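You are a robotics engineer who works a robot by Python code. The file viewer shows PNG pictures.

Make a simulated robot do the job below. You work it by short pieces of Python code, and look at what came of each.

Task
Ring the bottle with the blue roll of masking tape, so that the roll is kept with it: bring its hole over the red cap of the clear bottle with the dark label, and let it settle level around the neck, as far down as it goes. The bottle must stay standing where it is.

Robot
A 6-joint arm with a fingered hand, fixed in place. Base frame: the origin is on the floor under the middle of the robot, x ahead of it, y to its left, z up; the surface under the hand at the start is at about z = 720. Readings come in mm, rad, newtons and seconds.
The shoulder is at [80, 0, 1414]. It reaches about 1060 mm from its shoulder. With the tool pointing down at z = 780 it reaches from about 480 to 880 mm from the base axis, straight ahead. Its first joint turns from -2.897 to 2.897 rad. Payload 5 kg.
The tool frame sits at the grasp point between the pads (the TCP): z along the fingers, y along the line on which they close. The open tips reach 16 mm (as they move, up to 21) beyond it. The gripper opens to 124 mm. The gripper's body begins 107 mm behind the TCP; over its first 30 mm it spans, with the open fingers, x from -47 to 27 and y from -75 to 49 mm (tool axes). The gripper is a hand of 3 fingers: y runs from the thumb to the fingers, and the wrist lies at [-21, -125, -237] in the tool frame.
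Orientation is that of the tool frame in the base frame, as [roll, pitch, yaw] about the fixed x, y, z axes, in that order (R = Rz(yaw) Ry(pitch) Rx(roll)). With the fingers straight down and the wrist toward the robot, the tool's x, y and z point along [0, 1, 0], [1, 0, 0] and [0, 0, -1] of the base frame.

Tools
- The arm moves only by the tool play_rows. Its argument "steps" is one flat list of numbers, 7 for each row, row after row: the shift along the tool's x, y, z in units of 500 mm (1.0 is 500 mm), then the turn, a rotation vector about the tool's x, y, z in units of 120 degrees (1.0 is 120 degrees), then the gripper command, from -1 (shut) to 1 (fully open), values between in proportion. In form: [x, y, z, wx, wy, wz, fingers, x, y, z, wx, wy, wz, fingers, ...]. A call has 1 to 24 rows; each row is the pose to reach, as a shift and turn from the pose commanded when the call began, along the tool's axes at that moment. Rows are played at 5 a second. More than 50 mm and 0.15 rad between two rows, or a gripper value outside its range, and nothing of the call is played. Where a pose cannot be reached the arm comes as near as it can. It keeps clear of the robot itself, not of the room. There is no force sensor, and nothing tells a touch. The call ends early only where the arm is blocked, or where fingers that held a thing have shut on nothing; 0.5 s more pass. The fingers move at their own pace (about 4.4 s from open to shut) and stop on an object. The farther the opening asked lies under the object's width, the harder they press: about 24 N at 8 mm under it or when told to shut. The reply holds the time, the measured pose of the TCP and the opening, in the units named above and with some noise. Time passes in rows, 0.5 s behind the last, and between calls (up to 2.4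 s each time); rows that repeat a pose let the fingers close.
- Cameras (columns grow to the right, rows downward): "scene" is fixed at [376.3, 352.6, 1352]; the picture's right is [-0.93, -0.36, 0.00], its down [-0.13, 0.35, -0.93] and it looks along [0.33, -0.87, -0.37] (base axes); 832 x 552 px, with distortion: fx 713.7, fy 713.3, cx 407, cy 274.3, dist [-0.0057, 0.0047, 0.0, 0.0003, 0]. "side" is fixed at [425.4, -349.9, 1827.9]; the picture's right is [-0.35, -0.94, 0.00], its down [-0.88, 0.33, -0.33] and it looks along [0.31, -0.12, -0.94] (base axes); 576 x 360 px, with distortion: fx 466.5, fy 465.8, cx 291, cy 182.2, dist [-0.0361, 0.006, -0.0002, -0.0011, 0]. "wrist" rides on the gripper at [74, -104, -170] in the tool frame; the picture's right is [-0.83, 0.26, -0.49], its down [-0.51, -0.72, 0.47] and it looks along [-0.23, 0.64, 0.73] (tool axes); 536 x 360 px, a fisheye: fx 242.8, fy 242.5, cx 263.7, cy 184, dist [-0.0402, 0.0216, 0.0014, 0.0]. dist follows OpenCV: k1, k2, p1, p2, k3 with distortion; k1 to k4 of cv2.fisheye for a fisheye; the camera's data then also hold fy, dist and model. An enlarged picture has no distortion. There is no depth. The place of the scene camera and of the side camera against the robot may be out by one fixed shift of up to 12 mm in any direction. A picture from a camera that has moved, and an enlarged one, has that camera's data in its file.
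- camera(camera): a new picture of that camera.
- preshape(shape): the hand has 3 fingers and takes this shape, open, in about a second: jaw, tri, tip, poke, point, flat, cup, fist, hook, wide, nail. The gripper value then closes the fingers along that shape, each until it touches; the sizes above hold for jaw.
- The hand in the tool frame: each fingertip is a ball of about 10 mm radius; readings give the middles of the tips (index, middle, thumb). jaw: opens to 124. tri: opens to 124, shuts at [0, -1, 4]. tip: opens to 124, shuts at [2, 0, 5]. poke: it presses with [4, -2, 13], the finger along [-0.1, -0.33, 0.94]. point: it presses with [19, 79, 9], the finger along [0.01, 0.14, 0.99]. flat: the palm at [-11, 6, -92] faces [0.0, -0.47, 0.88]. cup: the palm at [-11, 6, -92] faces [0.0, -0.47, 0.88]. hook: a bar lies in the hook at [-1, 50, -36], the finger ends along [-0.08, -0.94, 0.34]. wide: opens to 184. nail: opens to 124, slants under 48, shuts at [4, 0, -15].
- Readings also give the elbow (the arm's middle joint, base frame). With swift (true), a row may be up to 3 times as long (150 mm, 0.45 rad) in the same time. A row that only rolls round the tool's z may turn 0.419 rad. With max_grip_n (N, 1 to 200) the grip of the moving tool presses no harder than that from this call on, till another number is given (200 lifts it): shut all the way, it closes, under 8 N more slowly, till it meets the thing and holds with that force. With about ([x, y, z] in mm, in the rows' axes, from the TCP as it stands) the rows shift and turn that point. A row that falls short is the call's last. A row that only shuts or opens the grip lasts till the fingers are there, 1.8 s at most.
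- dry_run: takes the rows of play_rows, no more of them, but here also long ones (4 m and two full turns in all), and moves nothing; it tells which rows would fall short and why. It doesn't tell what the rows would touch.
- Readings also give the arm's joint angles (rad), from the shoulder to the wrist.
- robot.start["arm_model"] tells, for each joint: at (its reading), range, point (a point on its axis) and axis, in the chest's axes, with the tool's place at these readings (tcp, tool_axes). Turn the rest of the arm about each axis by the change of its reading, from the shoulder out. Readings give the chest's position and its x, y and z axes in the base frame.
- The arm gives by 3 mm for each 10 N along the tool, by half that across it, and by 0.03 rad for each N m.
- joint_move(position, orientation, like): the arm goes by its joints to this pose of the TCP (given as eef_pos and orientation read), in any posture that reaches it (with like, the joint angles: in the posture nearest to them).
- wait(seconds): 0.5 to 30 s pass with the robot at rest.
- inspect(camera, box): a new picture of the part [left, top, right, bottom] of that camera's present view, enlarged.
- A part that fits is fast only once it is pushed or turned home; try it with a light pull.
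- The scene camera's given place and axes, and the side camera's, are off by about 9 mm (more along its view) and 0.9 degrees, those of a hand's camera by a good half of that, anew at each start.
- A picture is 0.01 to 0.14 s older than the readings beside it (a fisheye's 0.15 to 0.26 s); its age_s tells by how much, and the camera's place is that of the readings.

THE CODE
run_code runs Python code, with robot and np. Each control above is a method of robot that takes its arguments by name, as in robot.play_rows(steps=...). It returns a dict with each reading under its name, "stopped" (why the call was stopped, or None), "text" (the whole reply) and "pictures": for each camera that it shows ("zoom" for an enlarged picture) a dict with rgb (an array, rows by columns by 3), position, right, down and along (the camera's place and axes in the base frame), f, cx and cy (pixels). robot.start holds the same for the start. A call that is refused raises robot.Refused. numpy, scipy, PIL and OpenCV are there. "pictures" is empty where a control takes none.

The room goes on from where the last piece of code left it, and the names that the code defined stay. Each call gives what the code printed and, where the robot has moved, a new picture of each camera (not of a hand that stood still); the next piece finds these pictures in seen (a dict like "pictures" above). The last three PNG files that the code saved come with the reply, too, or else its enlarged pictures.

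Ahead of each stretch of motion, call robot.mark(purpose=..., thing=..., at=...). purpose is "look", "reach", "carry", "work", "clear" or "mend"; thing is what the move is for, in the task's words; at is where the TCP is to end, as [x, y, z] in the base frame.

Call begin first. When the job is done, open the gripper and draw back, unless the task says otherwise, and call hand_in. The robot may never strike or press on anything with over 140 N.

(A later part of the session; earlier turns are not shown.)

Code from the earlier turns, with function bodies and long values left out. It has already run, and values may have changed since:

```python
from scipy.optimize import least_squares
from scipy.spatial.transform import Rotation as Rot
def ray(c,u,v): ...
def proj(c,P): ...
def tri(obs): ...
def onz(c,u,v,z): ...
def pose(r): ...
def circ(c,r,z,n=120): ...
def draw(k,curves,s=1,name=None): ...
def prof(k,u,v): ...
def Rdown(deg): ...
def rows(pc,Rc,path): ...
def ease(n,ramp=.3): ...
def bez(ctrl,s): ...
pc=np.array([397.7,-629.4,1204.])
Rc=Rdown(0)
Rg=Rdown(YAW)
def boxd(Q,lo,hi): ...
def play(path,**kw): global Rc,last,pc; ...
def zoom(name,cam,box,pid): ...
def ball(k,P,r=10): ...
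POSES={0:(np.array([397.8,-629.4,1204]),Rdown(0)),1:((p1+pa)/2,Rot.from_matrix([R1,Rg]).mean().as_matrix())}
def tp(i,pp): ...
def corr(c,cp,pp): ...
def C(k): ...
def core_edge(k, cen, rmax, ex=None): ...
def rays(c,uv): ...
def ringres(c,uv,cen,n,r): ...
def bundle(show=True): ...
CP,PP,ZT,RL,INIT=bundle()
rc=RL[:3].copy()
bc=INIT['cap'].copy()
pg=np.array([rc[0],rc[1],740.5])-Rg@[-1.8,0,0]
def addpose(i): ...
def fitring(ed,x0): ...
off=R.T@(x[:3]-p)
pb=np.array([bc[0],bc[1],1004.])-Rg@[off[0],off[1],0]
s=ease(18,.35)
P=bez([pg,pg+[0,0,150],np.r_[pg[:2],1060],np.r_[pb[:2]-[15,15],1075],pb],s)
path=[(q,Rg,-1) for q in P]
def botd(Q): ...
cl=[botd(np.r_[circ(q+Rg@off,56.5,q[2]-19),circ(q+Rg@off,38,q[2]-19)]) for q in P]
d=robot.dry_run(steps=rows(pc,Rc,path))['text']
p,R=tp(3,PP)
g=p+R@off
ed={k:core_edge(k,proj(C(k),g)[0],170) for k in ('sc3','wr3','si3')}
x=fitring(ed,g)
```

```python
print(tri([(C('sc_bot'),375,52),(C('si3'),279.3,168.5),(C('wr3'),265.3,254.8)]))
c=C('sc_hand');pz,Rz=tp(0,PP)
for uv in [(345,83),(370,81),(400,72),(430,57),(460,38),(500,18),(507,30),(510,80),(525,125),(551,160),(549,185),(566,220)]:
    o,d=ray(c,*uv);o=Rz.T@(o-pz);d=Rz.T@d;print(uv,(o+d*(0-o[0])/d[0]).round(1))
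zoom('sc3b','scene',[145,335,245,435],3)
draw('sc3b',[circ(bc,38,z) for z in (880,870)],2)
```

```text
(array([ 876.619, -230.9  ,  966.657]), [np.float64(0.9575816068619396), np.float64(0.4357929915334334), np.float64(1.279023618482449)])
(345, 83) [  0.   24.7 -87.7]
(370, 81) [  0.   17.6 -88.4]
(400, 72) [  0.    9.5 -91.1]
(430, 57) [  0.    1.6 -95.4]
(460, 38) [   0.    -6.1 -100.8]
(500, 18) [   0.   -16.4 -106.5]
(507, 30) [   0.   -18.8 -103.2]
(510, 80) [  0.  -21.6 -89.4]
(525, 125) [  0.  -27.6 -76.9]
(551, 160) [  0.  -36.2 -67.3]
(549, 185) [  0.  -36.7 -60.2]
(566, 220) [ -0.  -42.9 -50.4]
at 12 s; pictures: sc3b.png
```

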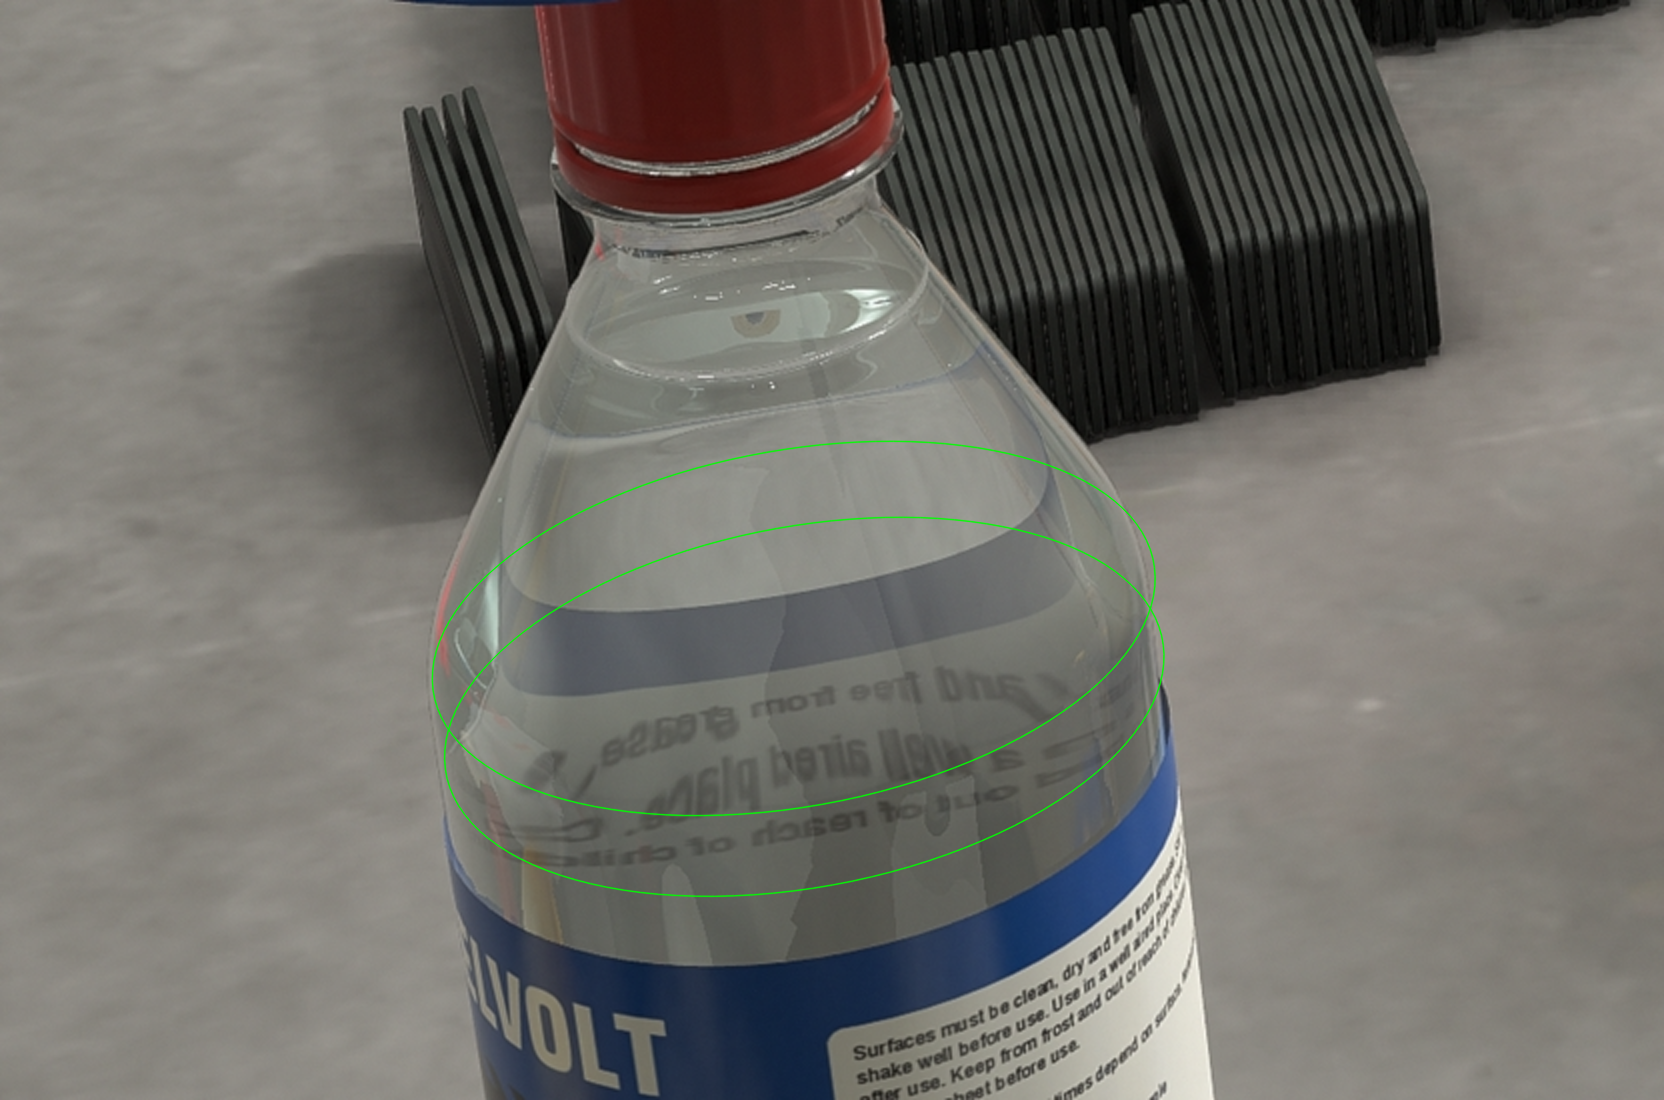

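```python
off=R.T@(x[:3]-p)
pd=np.array([pb[0]+1.0,pb[1]-0.3,899.])
t=np.arange(1,12)/11
s=6*t**2-8*t**3+3*t**4
path=[(pb+(pd-pb)*k,Rg,-1) for k in s]
robot.mark(purpose='carry',thing='blue roll of masking tape',at=[float(v) for v in pd])
play(path)
addpose(4)
zoom('sc4','scene',[95,270,290,420],4)
zoom('wr4','wrist',[165,115,365,335],4)
zoom('si4','side',[120,110,215,205],4)
p,R=tp(4,PP);g=p+R@off
ed={k:core_edge(k,proj(C(k),g)[0],170) for k in ('sc4','wr4','si4')}
ed={k:v for k,v in ed.items() if len(v)}
x=fitring(ed,g);print(x,R.T@(x[:3]-p),bc)
for k in ('sc4','wr4','si4'):
    draw(k,[circ(bc,16.5,bc[2]),circ(x,41,x[2])],2)
```

```text
cmd [ 876.782 -228.329  899.   ] stopped None
time_s: 14.1
eef_pos: [876.9, -228.6, 897.9]
orientation: [-3.142, -0.001, 1.186]
opening: 102.1
shape: jaw
fingertips: [[8.8, 62.3, 5.2], [-14.9, 60.4, 4.7], [-0.4, -61.5, 2.4]]
joint angles: [0.291, 0.831, 0.0, 0.763, -0.066, -0.951, 0.113]
elbow: [398.7, -95.9, 1163.6]
joints allow a turn about the tool's z of: [0.698, -0.524]
chest position: [-0.1, -0.1, 1416.7]
chest axes: [[1.0, 0.0, -0.0001], [0.0, 1.0, 0.0], [0.0001, 0.0, 1.0]]
{'sc4': 23, 'wr4': 30, 'si4': 28} rms 0.84
[ 877.22  -231.828  904.011    0.003    0.002] [-2.973  1.613 -5.562] [ 875.989 -231.229  967.382]
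at 14 s; pictures: scene, wrist, side, sc4.png, wr4.png, si4.png
```

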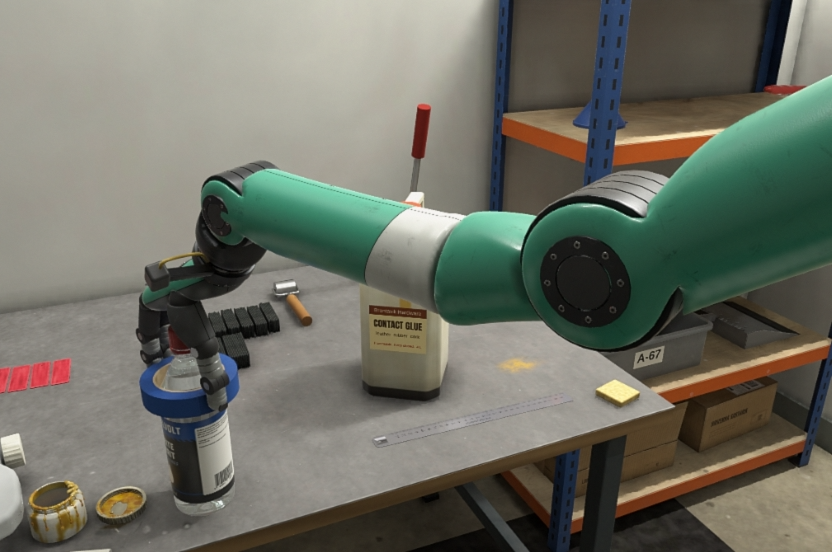

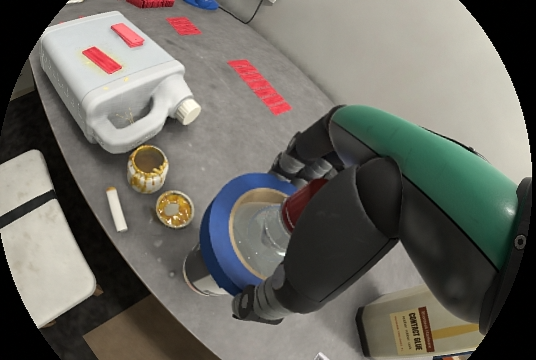

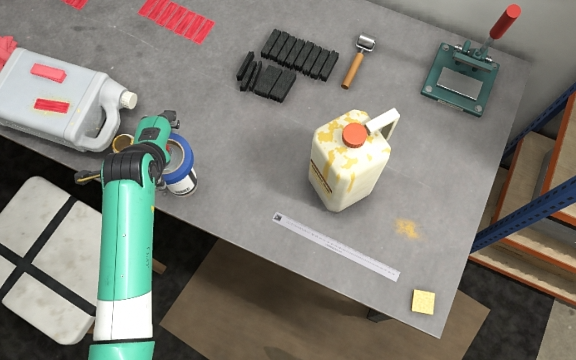

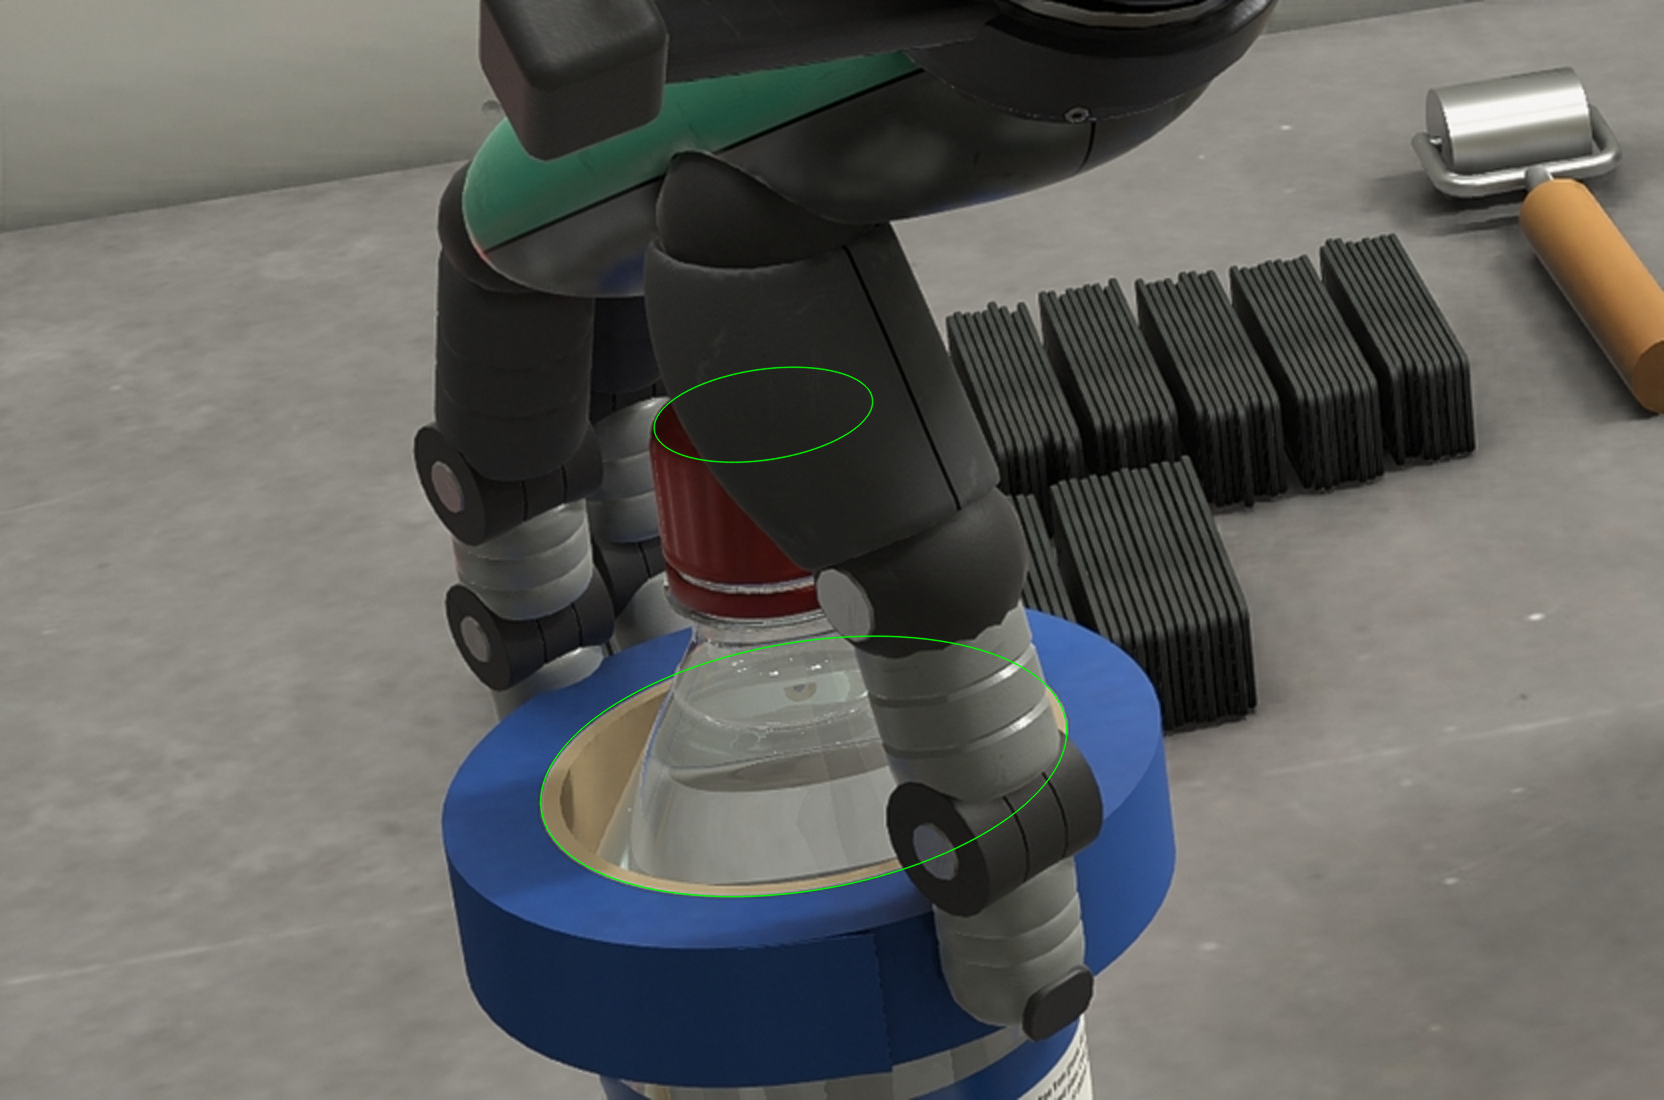

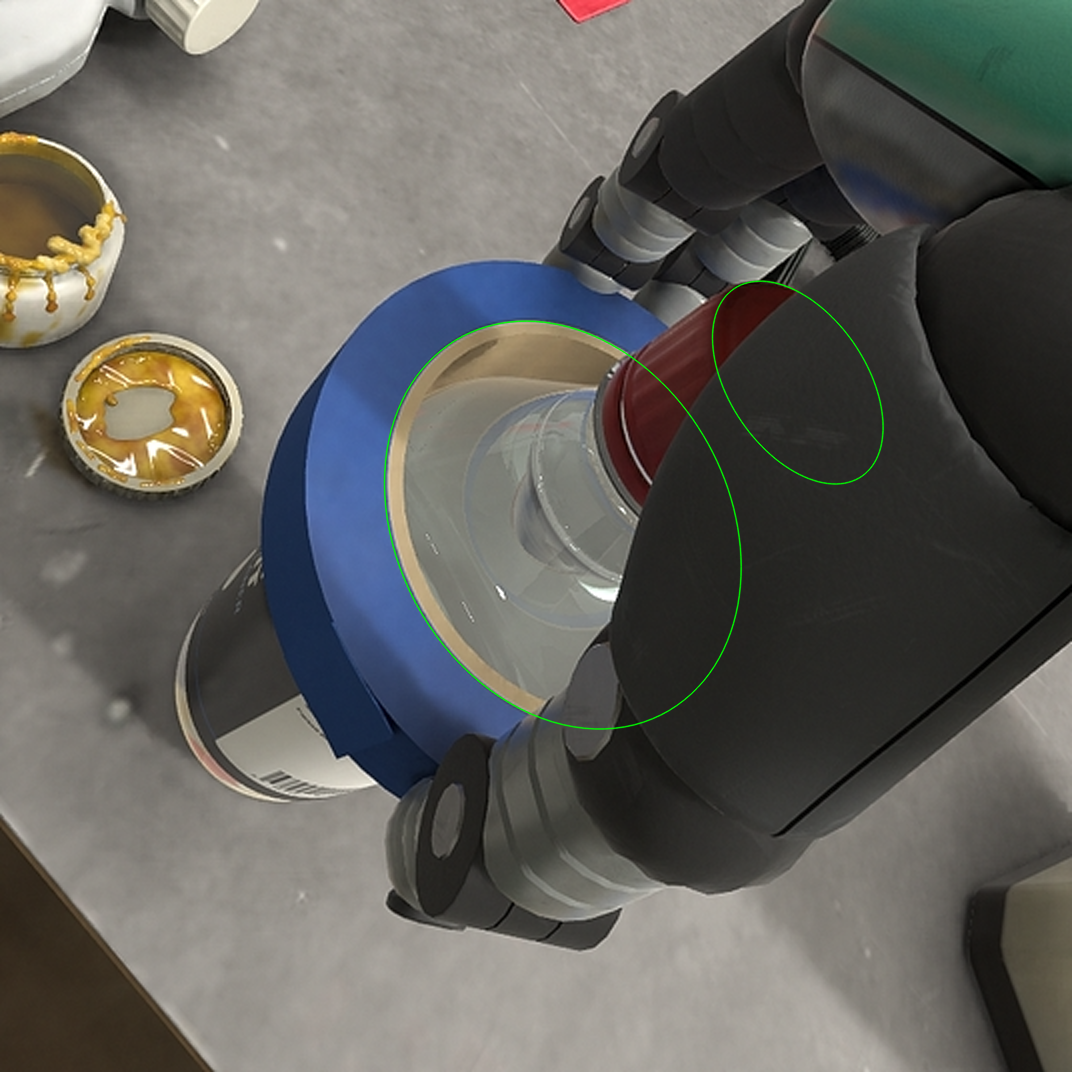

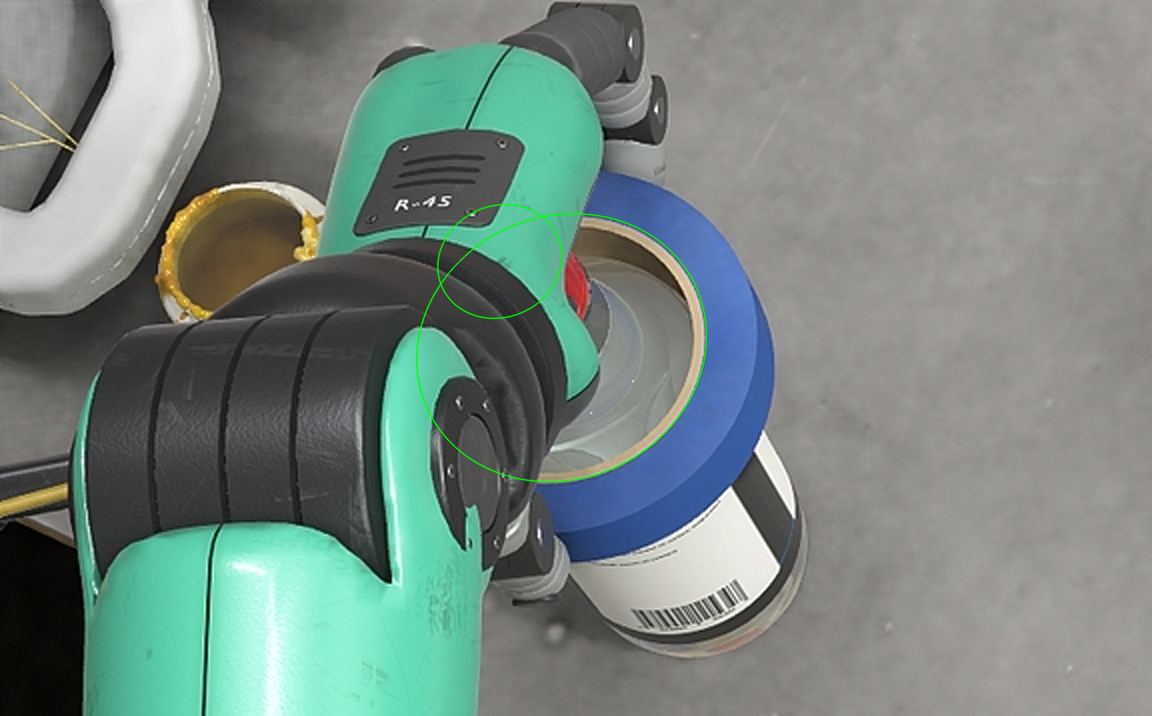

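```python
pe=np.r_[pd[:2],1050.]-Rg@[0,90,0]
robot.mark(purpose='clear',thing='blue roll of masking tape',at=[float(v) for v in pe])
play([(pd,Rg,1)])
addpose(5)
zoom('sc5','scene',[95,300,290,450],5)
zoom('wr5','wrist',[165,115,365,335],5)
zoom('si5','side',[120,110,215,205],5)
g=x[:3].copy()
ed={k:core_edge(k,proj(C(k),g)[0],170) for k in ('sc5','wr5','si5')}
ed={k:v for k,v in ed.items() if len(v)}
x=fitring(ed,g);print(x,np.degrees(np.hypot(*x[3:])))
```

```text
cmd [ 876.782 -228.329  899.   ] stopped None
time_s: 15.5
eef_pos: [876.8, -228.7, 898.1]
orientation: [-3.142, -0.001, 1.186]
opening: 119.1
shape: jaw
fingertips: [[9.0, 70.5, 4.5], [-15.8, 71.7, 5.1], [-0.1, -71.9, 2.2]]
joint angles: [0.291, 0.831, 0.0, 0.763, -0.066, -0.951, 0.113]
elbow: [398.7, -95.9, 1163.6]
joints allow a turn about the tool's z of: [0.698, -0.524]
chest position: [-0.1, -0.1, 1416.7]
chest axes: [[1.0, 0.0, 0.0], [0.0, 1.0, 0.0], [0.0, 0.0, 1.0]]
Traceback (most recent call last):
  File "code21", line 12, in <module>
    x=fitring(ed,g);print(x,np.degrees(np.hypot(*x[3:])))
  File "code16", line 11, in fitring
    s=least_squares(res,np.r_[x0,0,0],loss='soft_l1',x_scale='jac');print({k:len(v) for k,v in ed.items()},'rms',s.fun.std().round(2));return s.x
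  File "code16", line 10, in res
    return np.concatenate([ringres(C(k),uv,x[:3],n,41.05) for k,uv in ed.items()])
           ~~~~~~~~~~~~~~^^^^^^^^^^^^^^^^^^^^^^^^^^^^^^^^^^^^^^^^^^^^^^^^^^^^^^^^^
ValueError: need at least one array to concatenate
at 16 s; pictures: scene, wrist, side, 044_zoom.png, 045_zoom.png, 046_zoom.png
```

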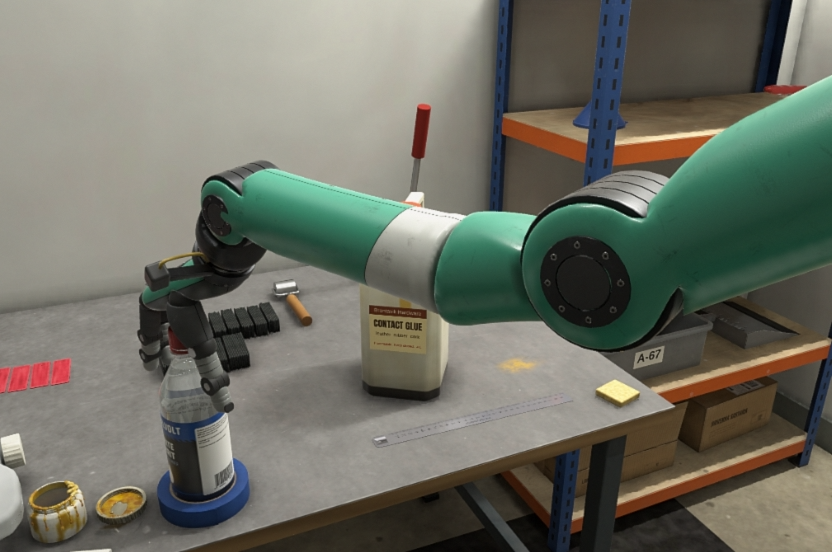

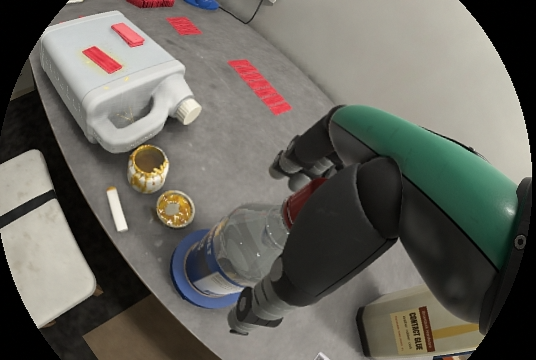

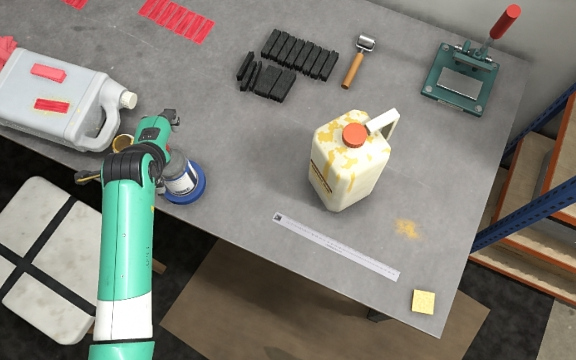

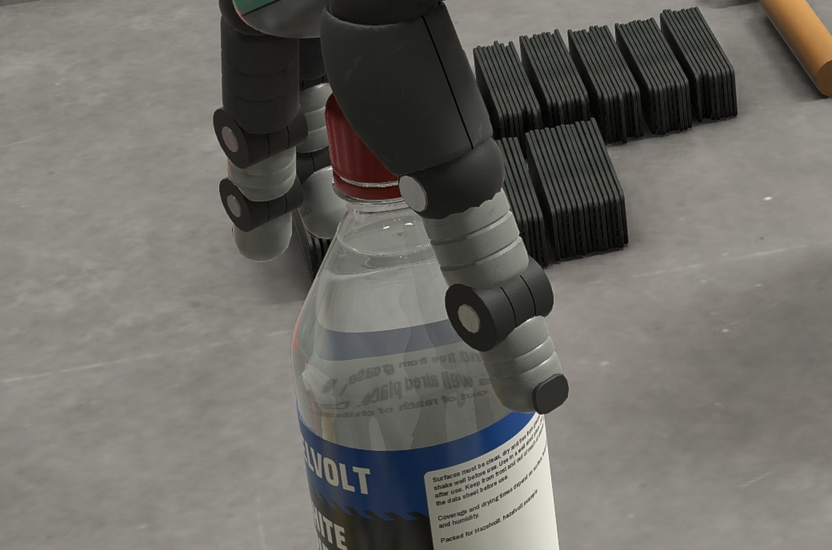

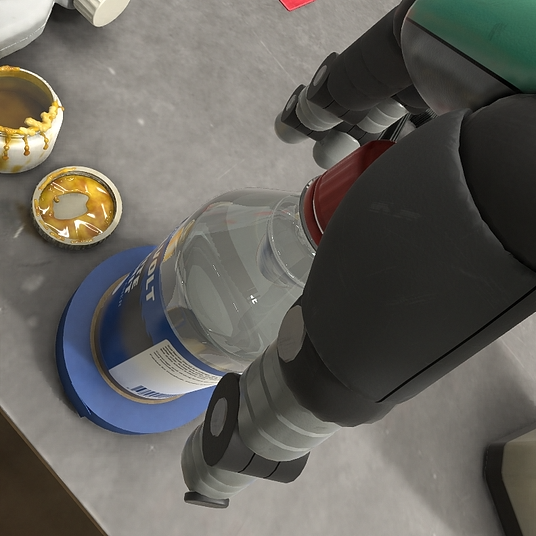

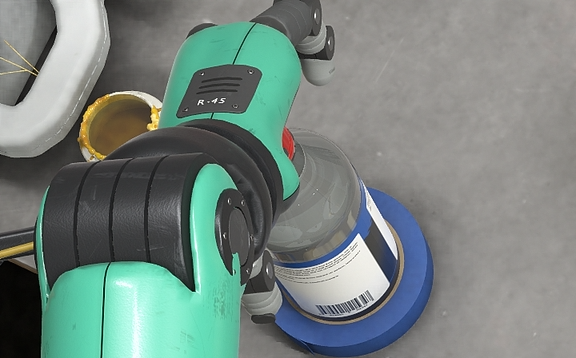

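```python
zoom('sc6','scene',[140,440,270,535],5)
zoom('si6','side',[150,150,215,210],5)
zoom('wr6','wrist',[160,215,260,315],5)
g=np.r_[bc[:2],745]
for k in ('sc6','si6','wr6'):
    draw(k,[circ(g,41.05,745),circ(g,56.2,745)],2)
```

```text
at 16 s; pictures: sc6.png, si6.png, wr6.png
```

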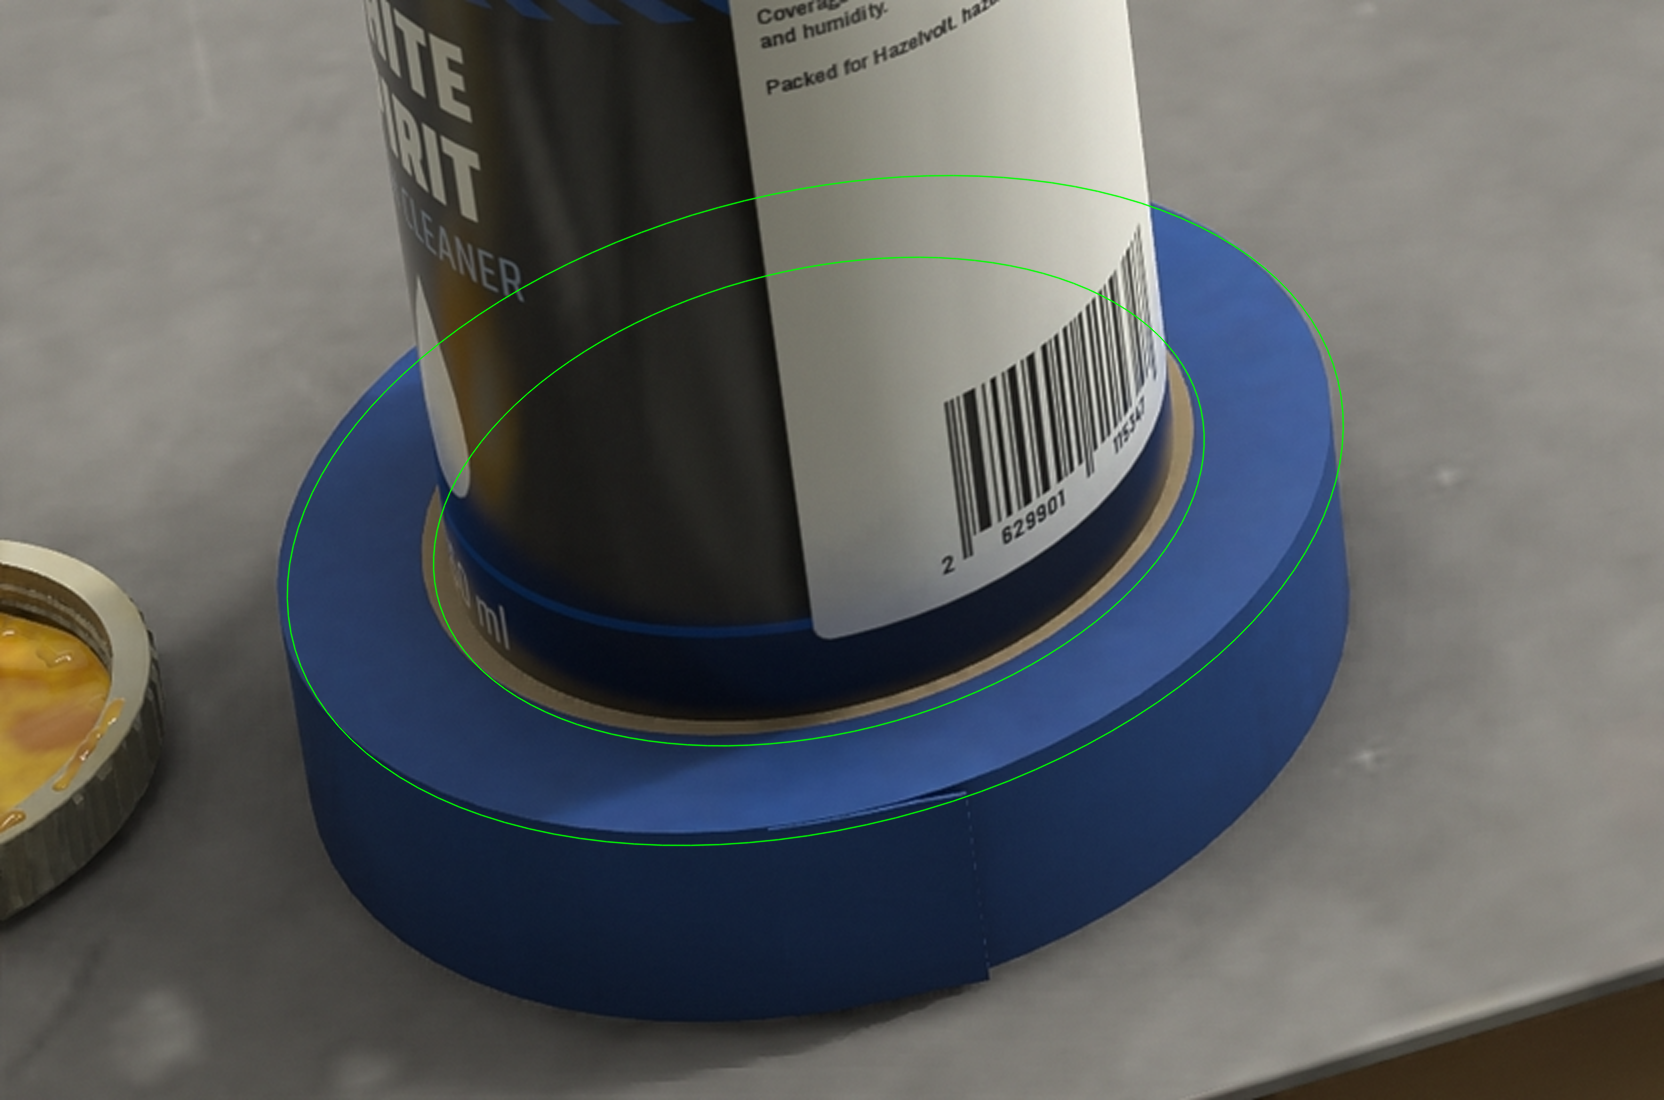

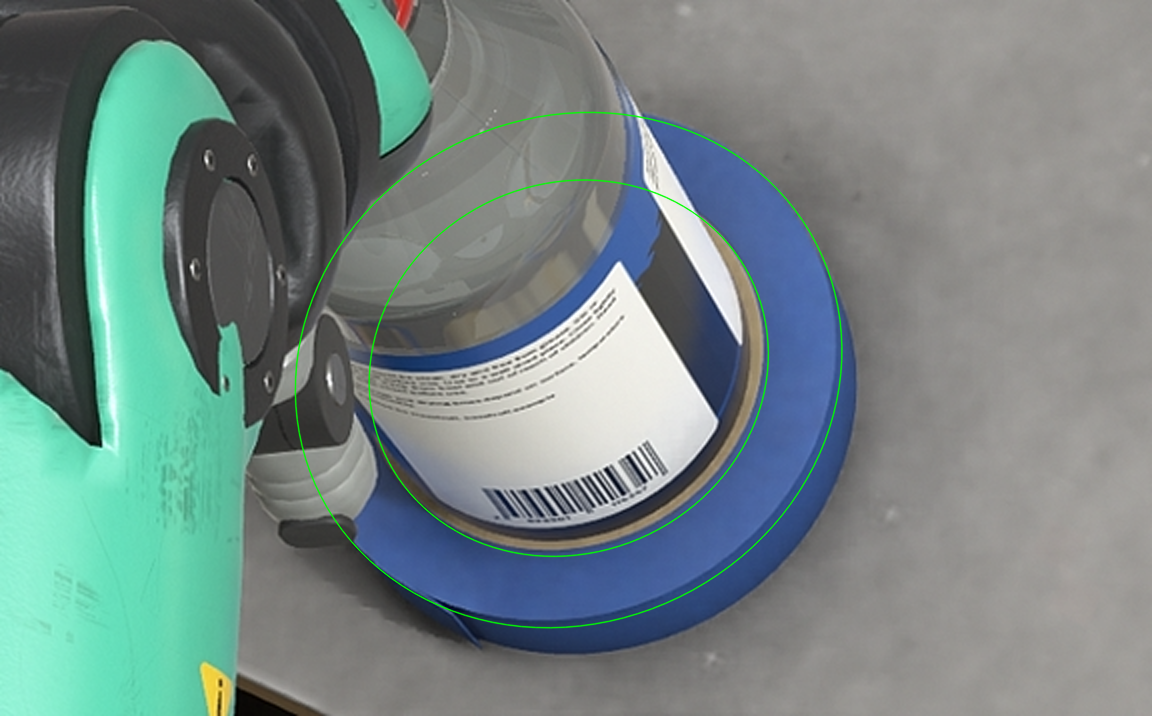

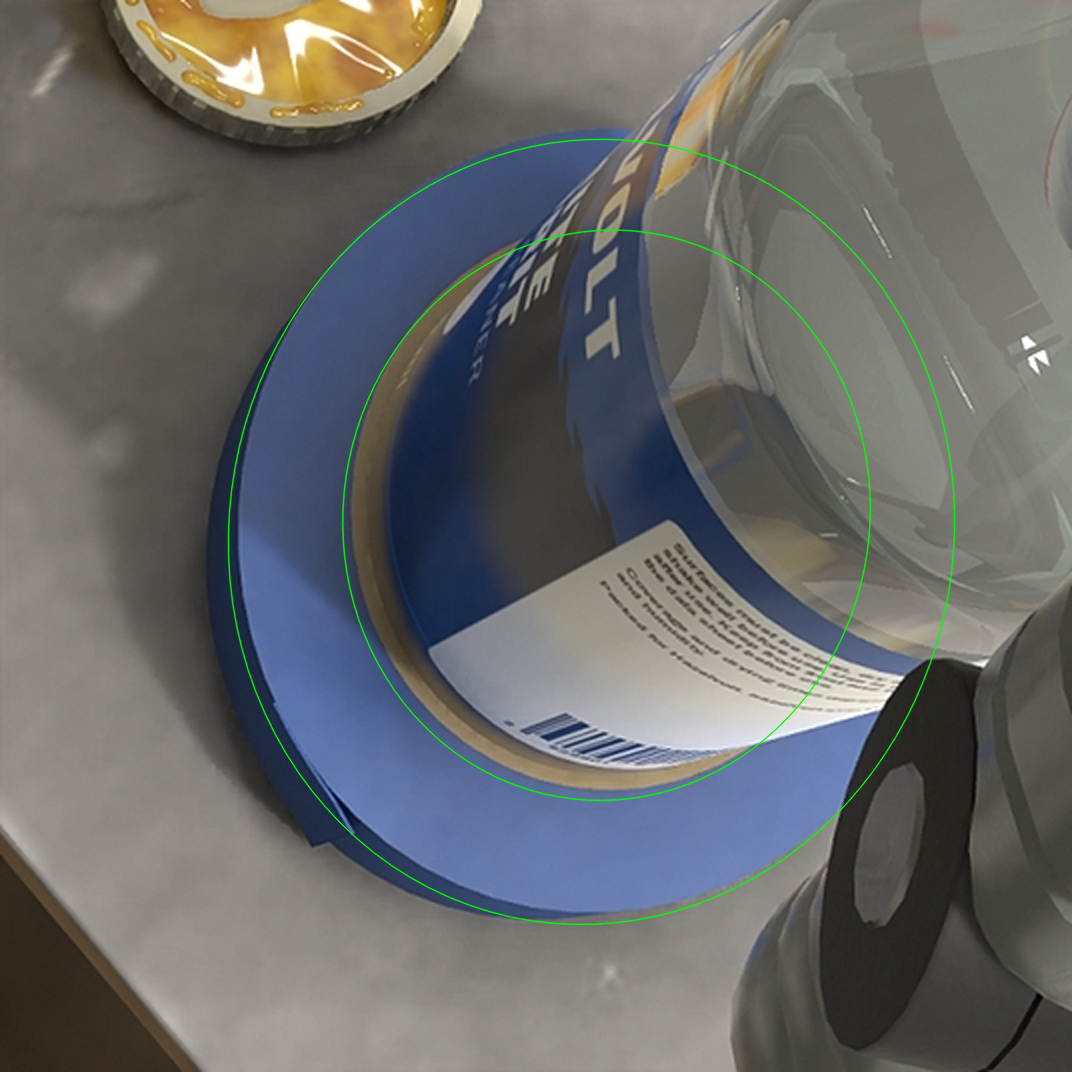

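```python
pe=np.r_[pd[:2],1075.]-Rg@[0,100,0]
s=ease(11,.4)
P=bez([pd,pd+[0,0,110],pd+[0,0,165],pe],s)
path=[(q,Rg,1) for q in P]
fp=np.array([[9,71,4],[-16,72,5],[0,-72,2],[0,-66,-24],[5,-53,-64],[10,54,-45]])
cl=[botd(q+fp@Rg.T)-12 for q in P];print(np.round(cl))
d=robot.dry_run(steps=rows(pc,Rc,path))['text'];print(d)
if min(cl)>15 and 'every row is in reach' in d:
    robot.mark(purpose='clear',thing='blue roll of masking tape',at=[float(v) for v in pe])
    play(path)
    addpose(6)
    zoom('sc7','scene',[110,305,290,530],6)
    zoom('si7','side',[120,125,230,210],6)
    for k in ('sc7','si7'): draw(k,[circ(bc,16.5,bc[2])],1)
```

```text
[24. 25. 30. 40. 44. 57. 70. 81. 87. 90. 91.]
every row is in reach
fingertips at the last pose, as now bent (base frame): [[853.0, -209.0, 1070.0], [844.0, -232.0, 1069.0], [717.0, -164.0, 1072.0]]
cmd [ 784.064 -190.868 1075.   ] stopped None
time_s: 18.2
eef_pos: [784.0, -190.3, 1074.8]
orientation: [3.14, -0.001, 1.186]
opening: 119.1
shape: jaw
fingertips: [[9.0, 70.5, 4.5], [-15.8, 71.7, 5.1], [-0.1, -71.9, 2.2]]
joint angles: [0.276, 0.672, 0.0, 1.564, -0.063, -1.592, 0.086]
elbow: [360.0, -76.8, 1112.4]
joints allow a turn about the tool's z of: [1.571, -1.745]
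chest position: [-0.1, -0.2, 1416.7]
chest axes: [[1.0, 0.0, 0.0], [0.0, 1.0, 0.0], [0.0, 0.0, 1.0]]
at 18 s; pictures: scene, wrist, side, sc7.png, si7.png
```

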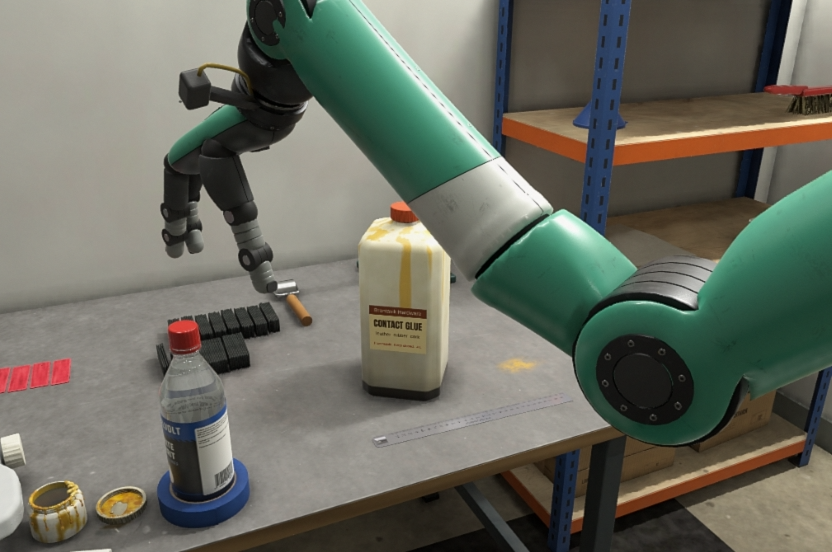

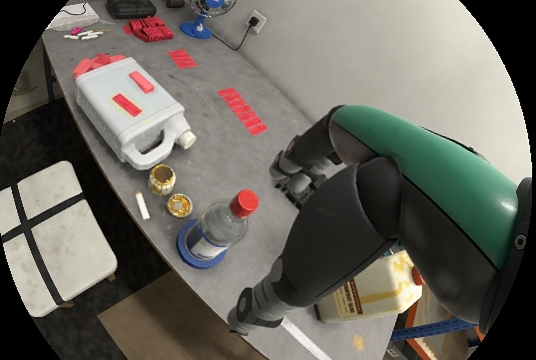

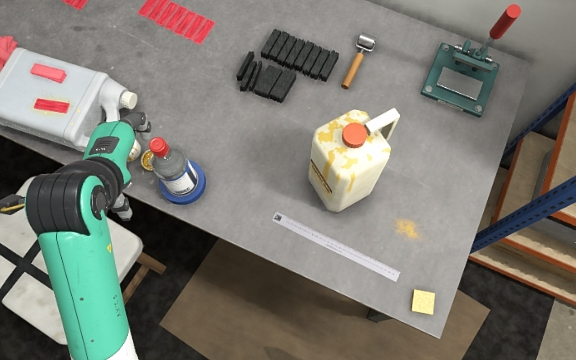

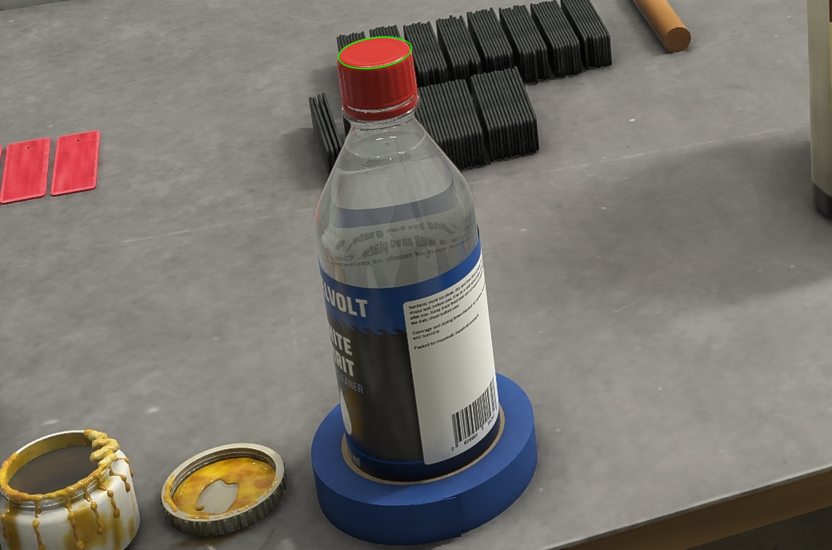

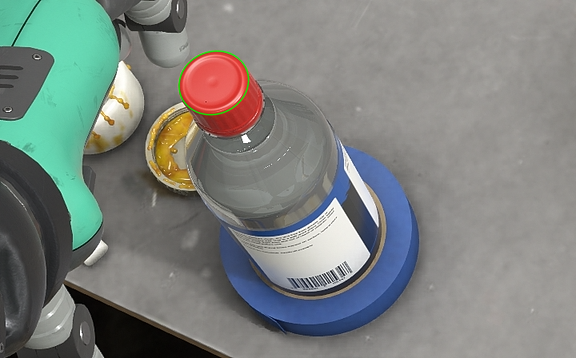

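Request:
hand_in()

```text
Handed in.
```

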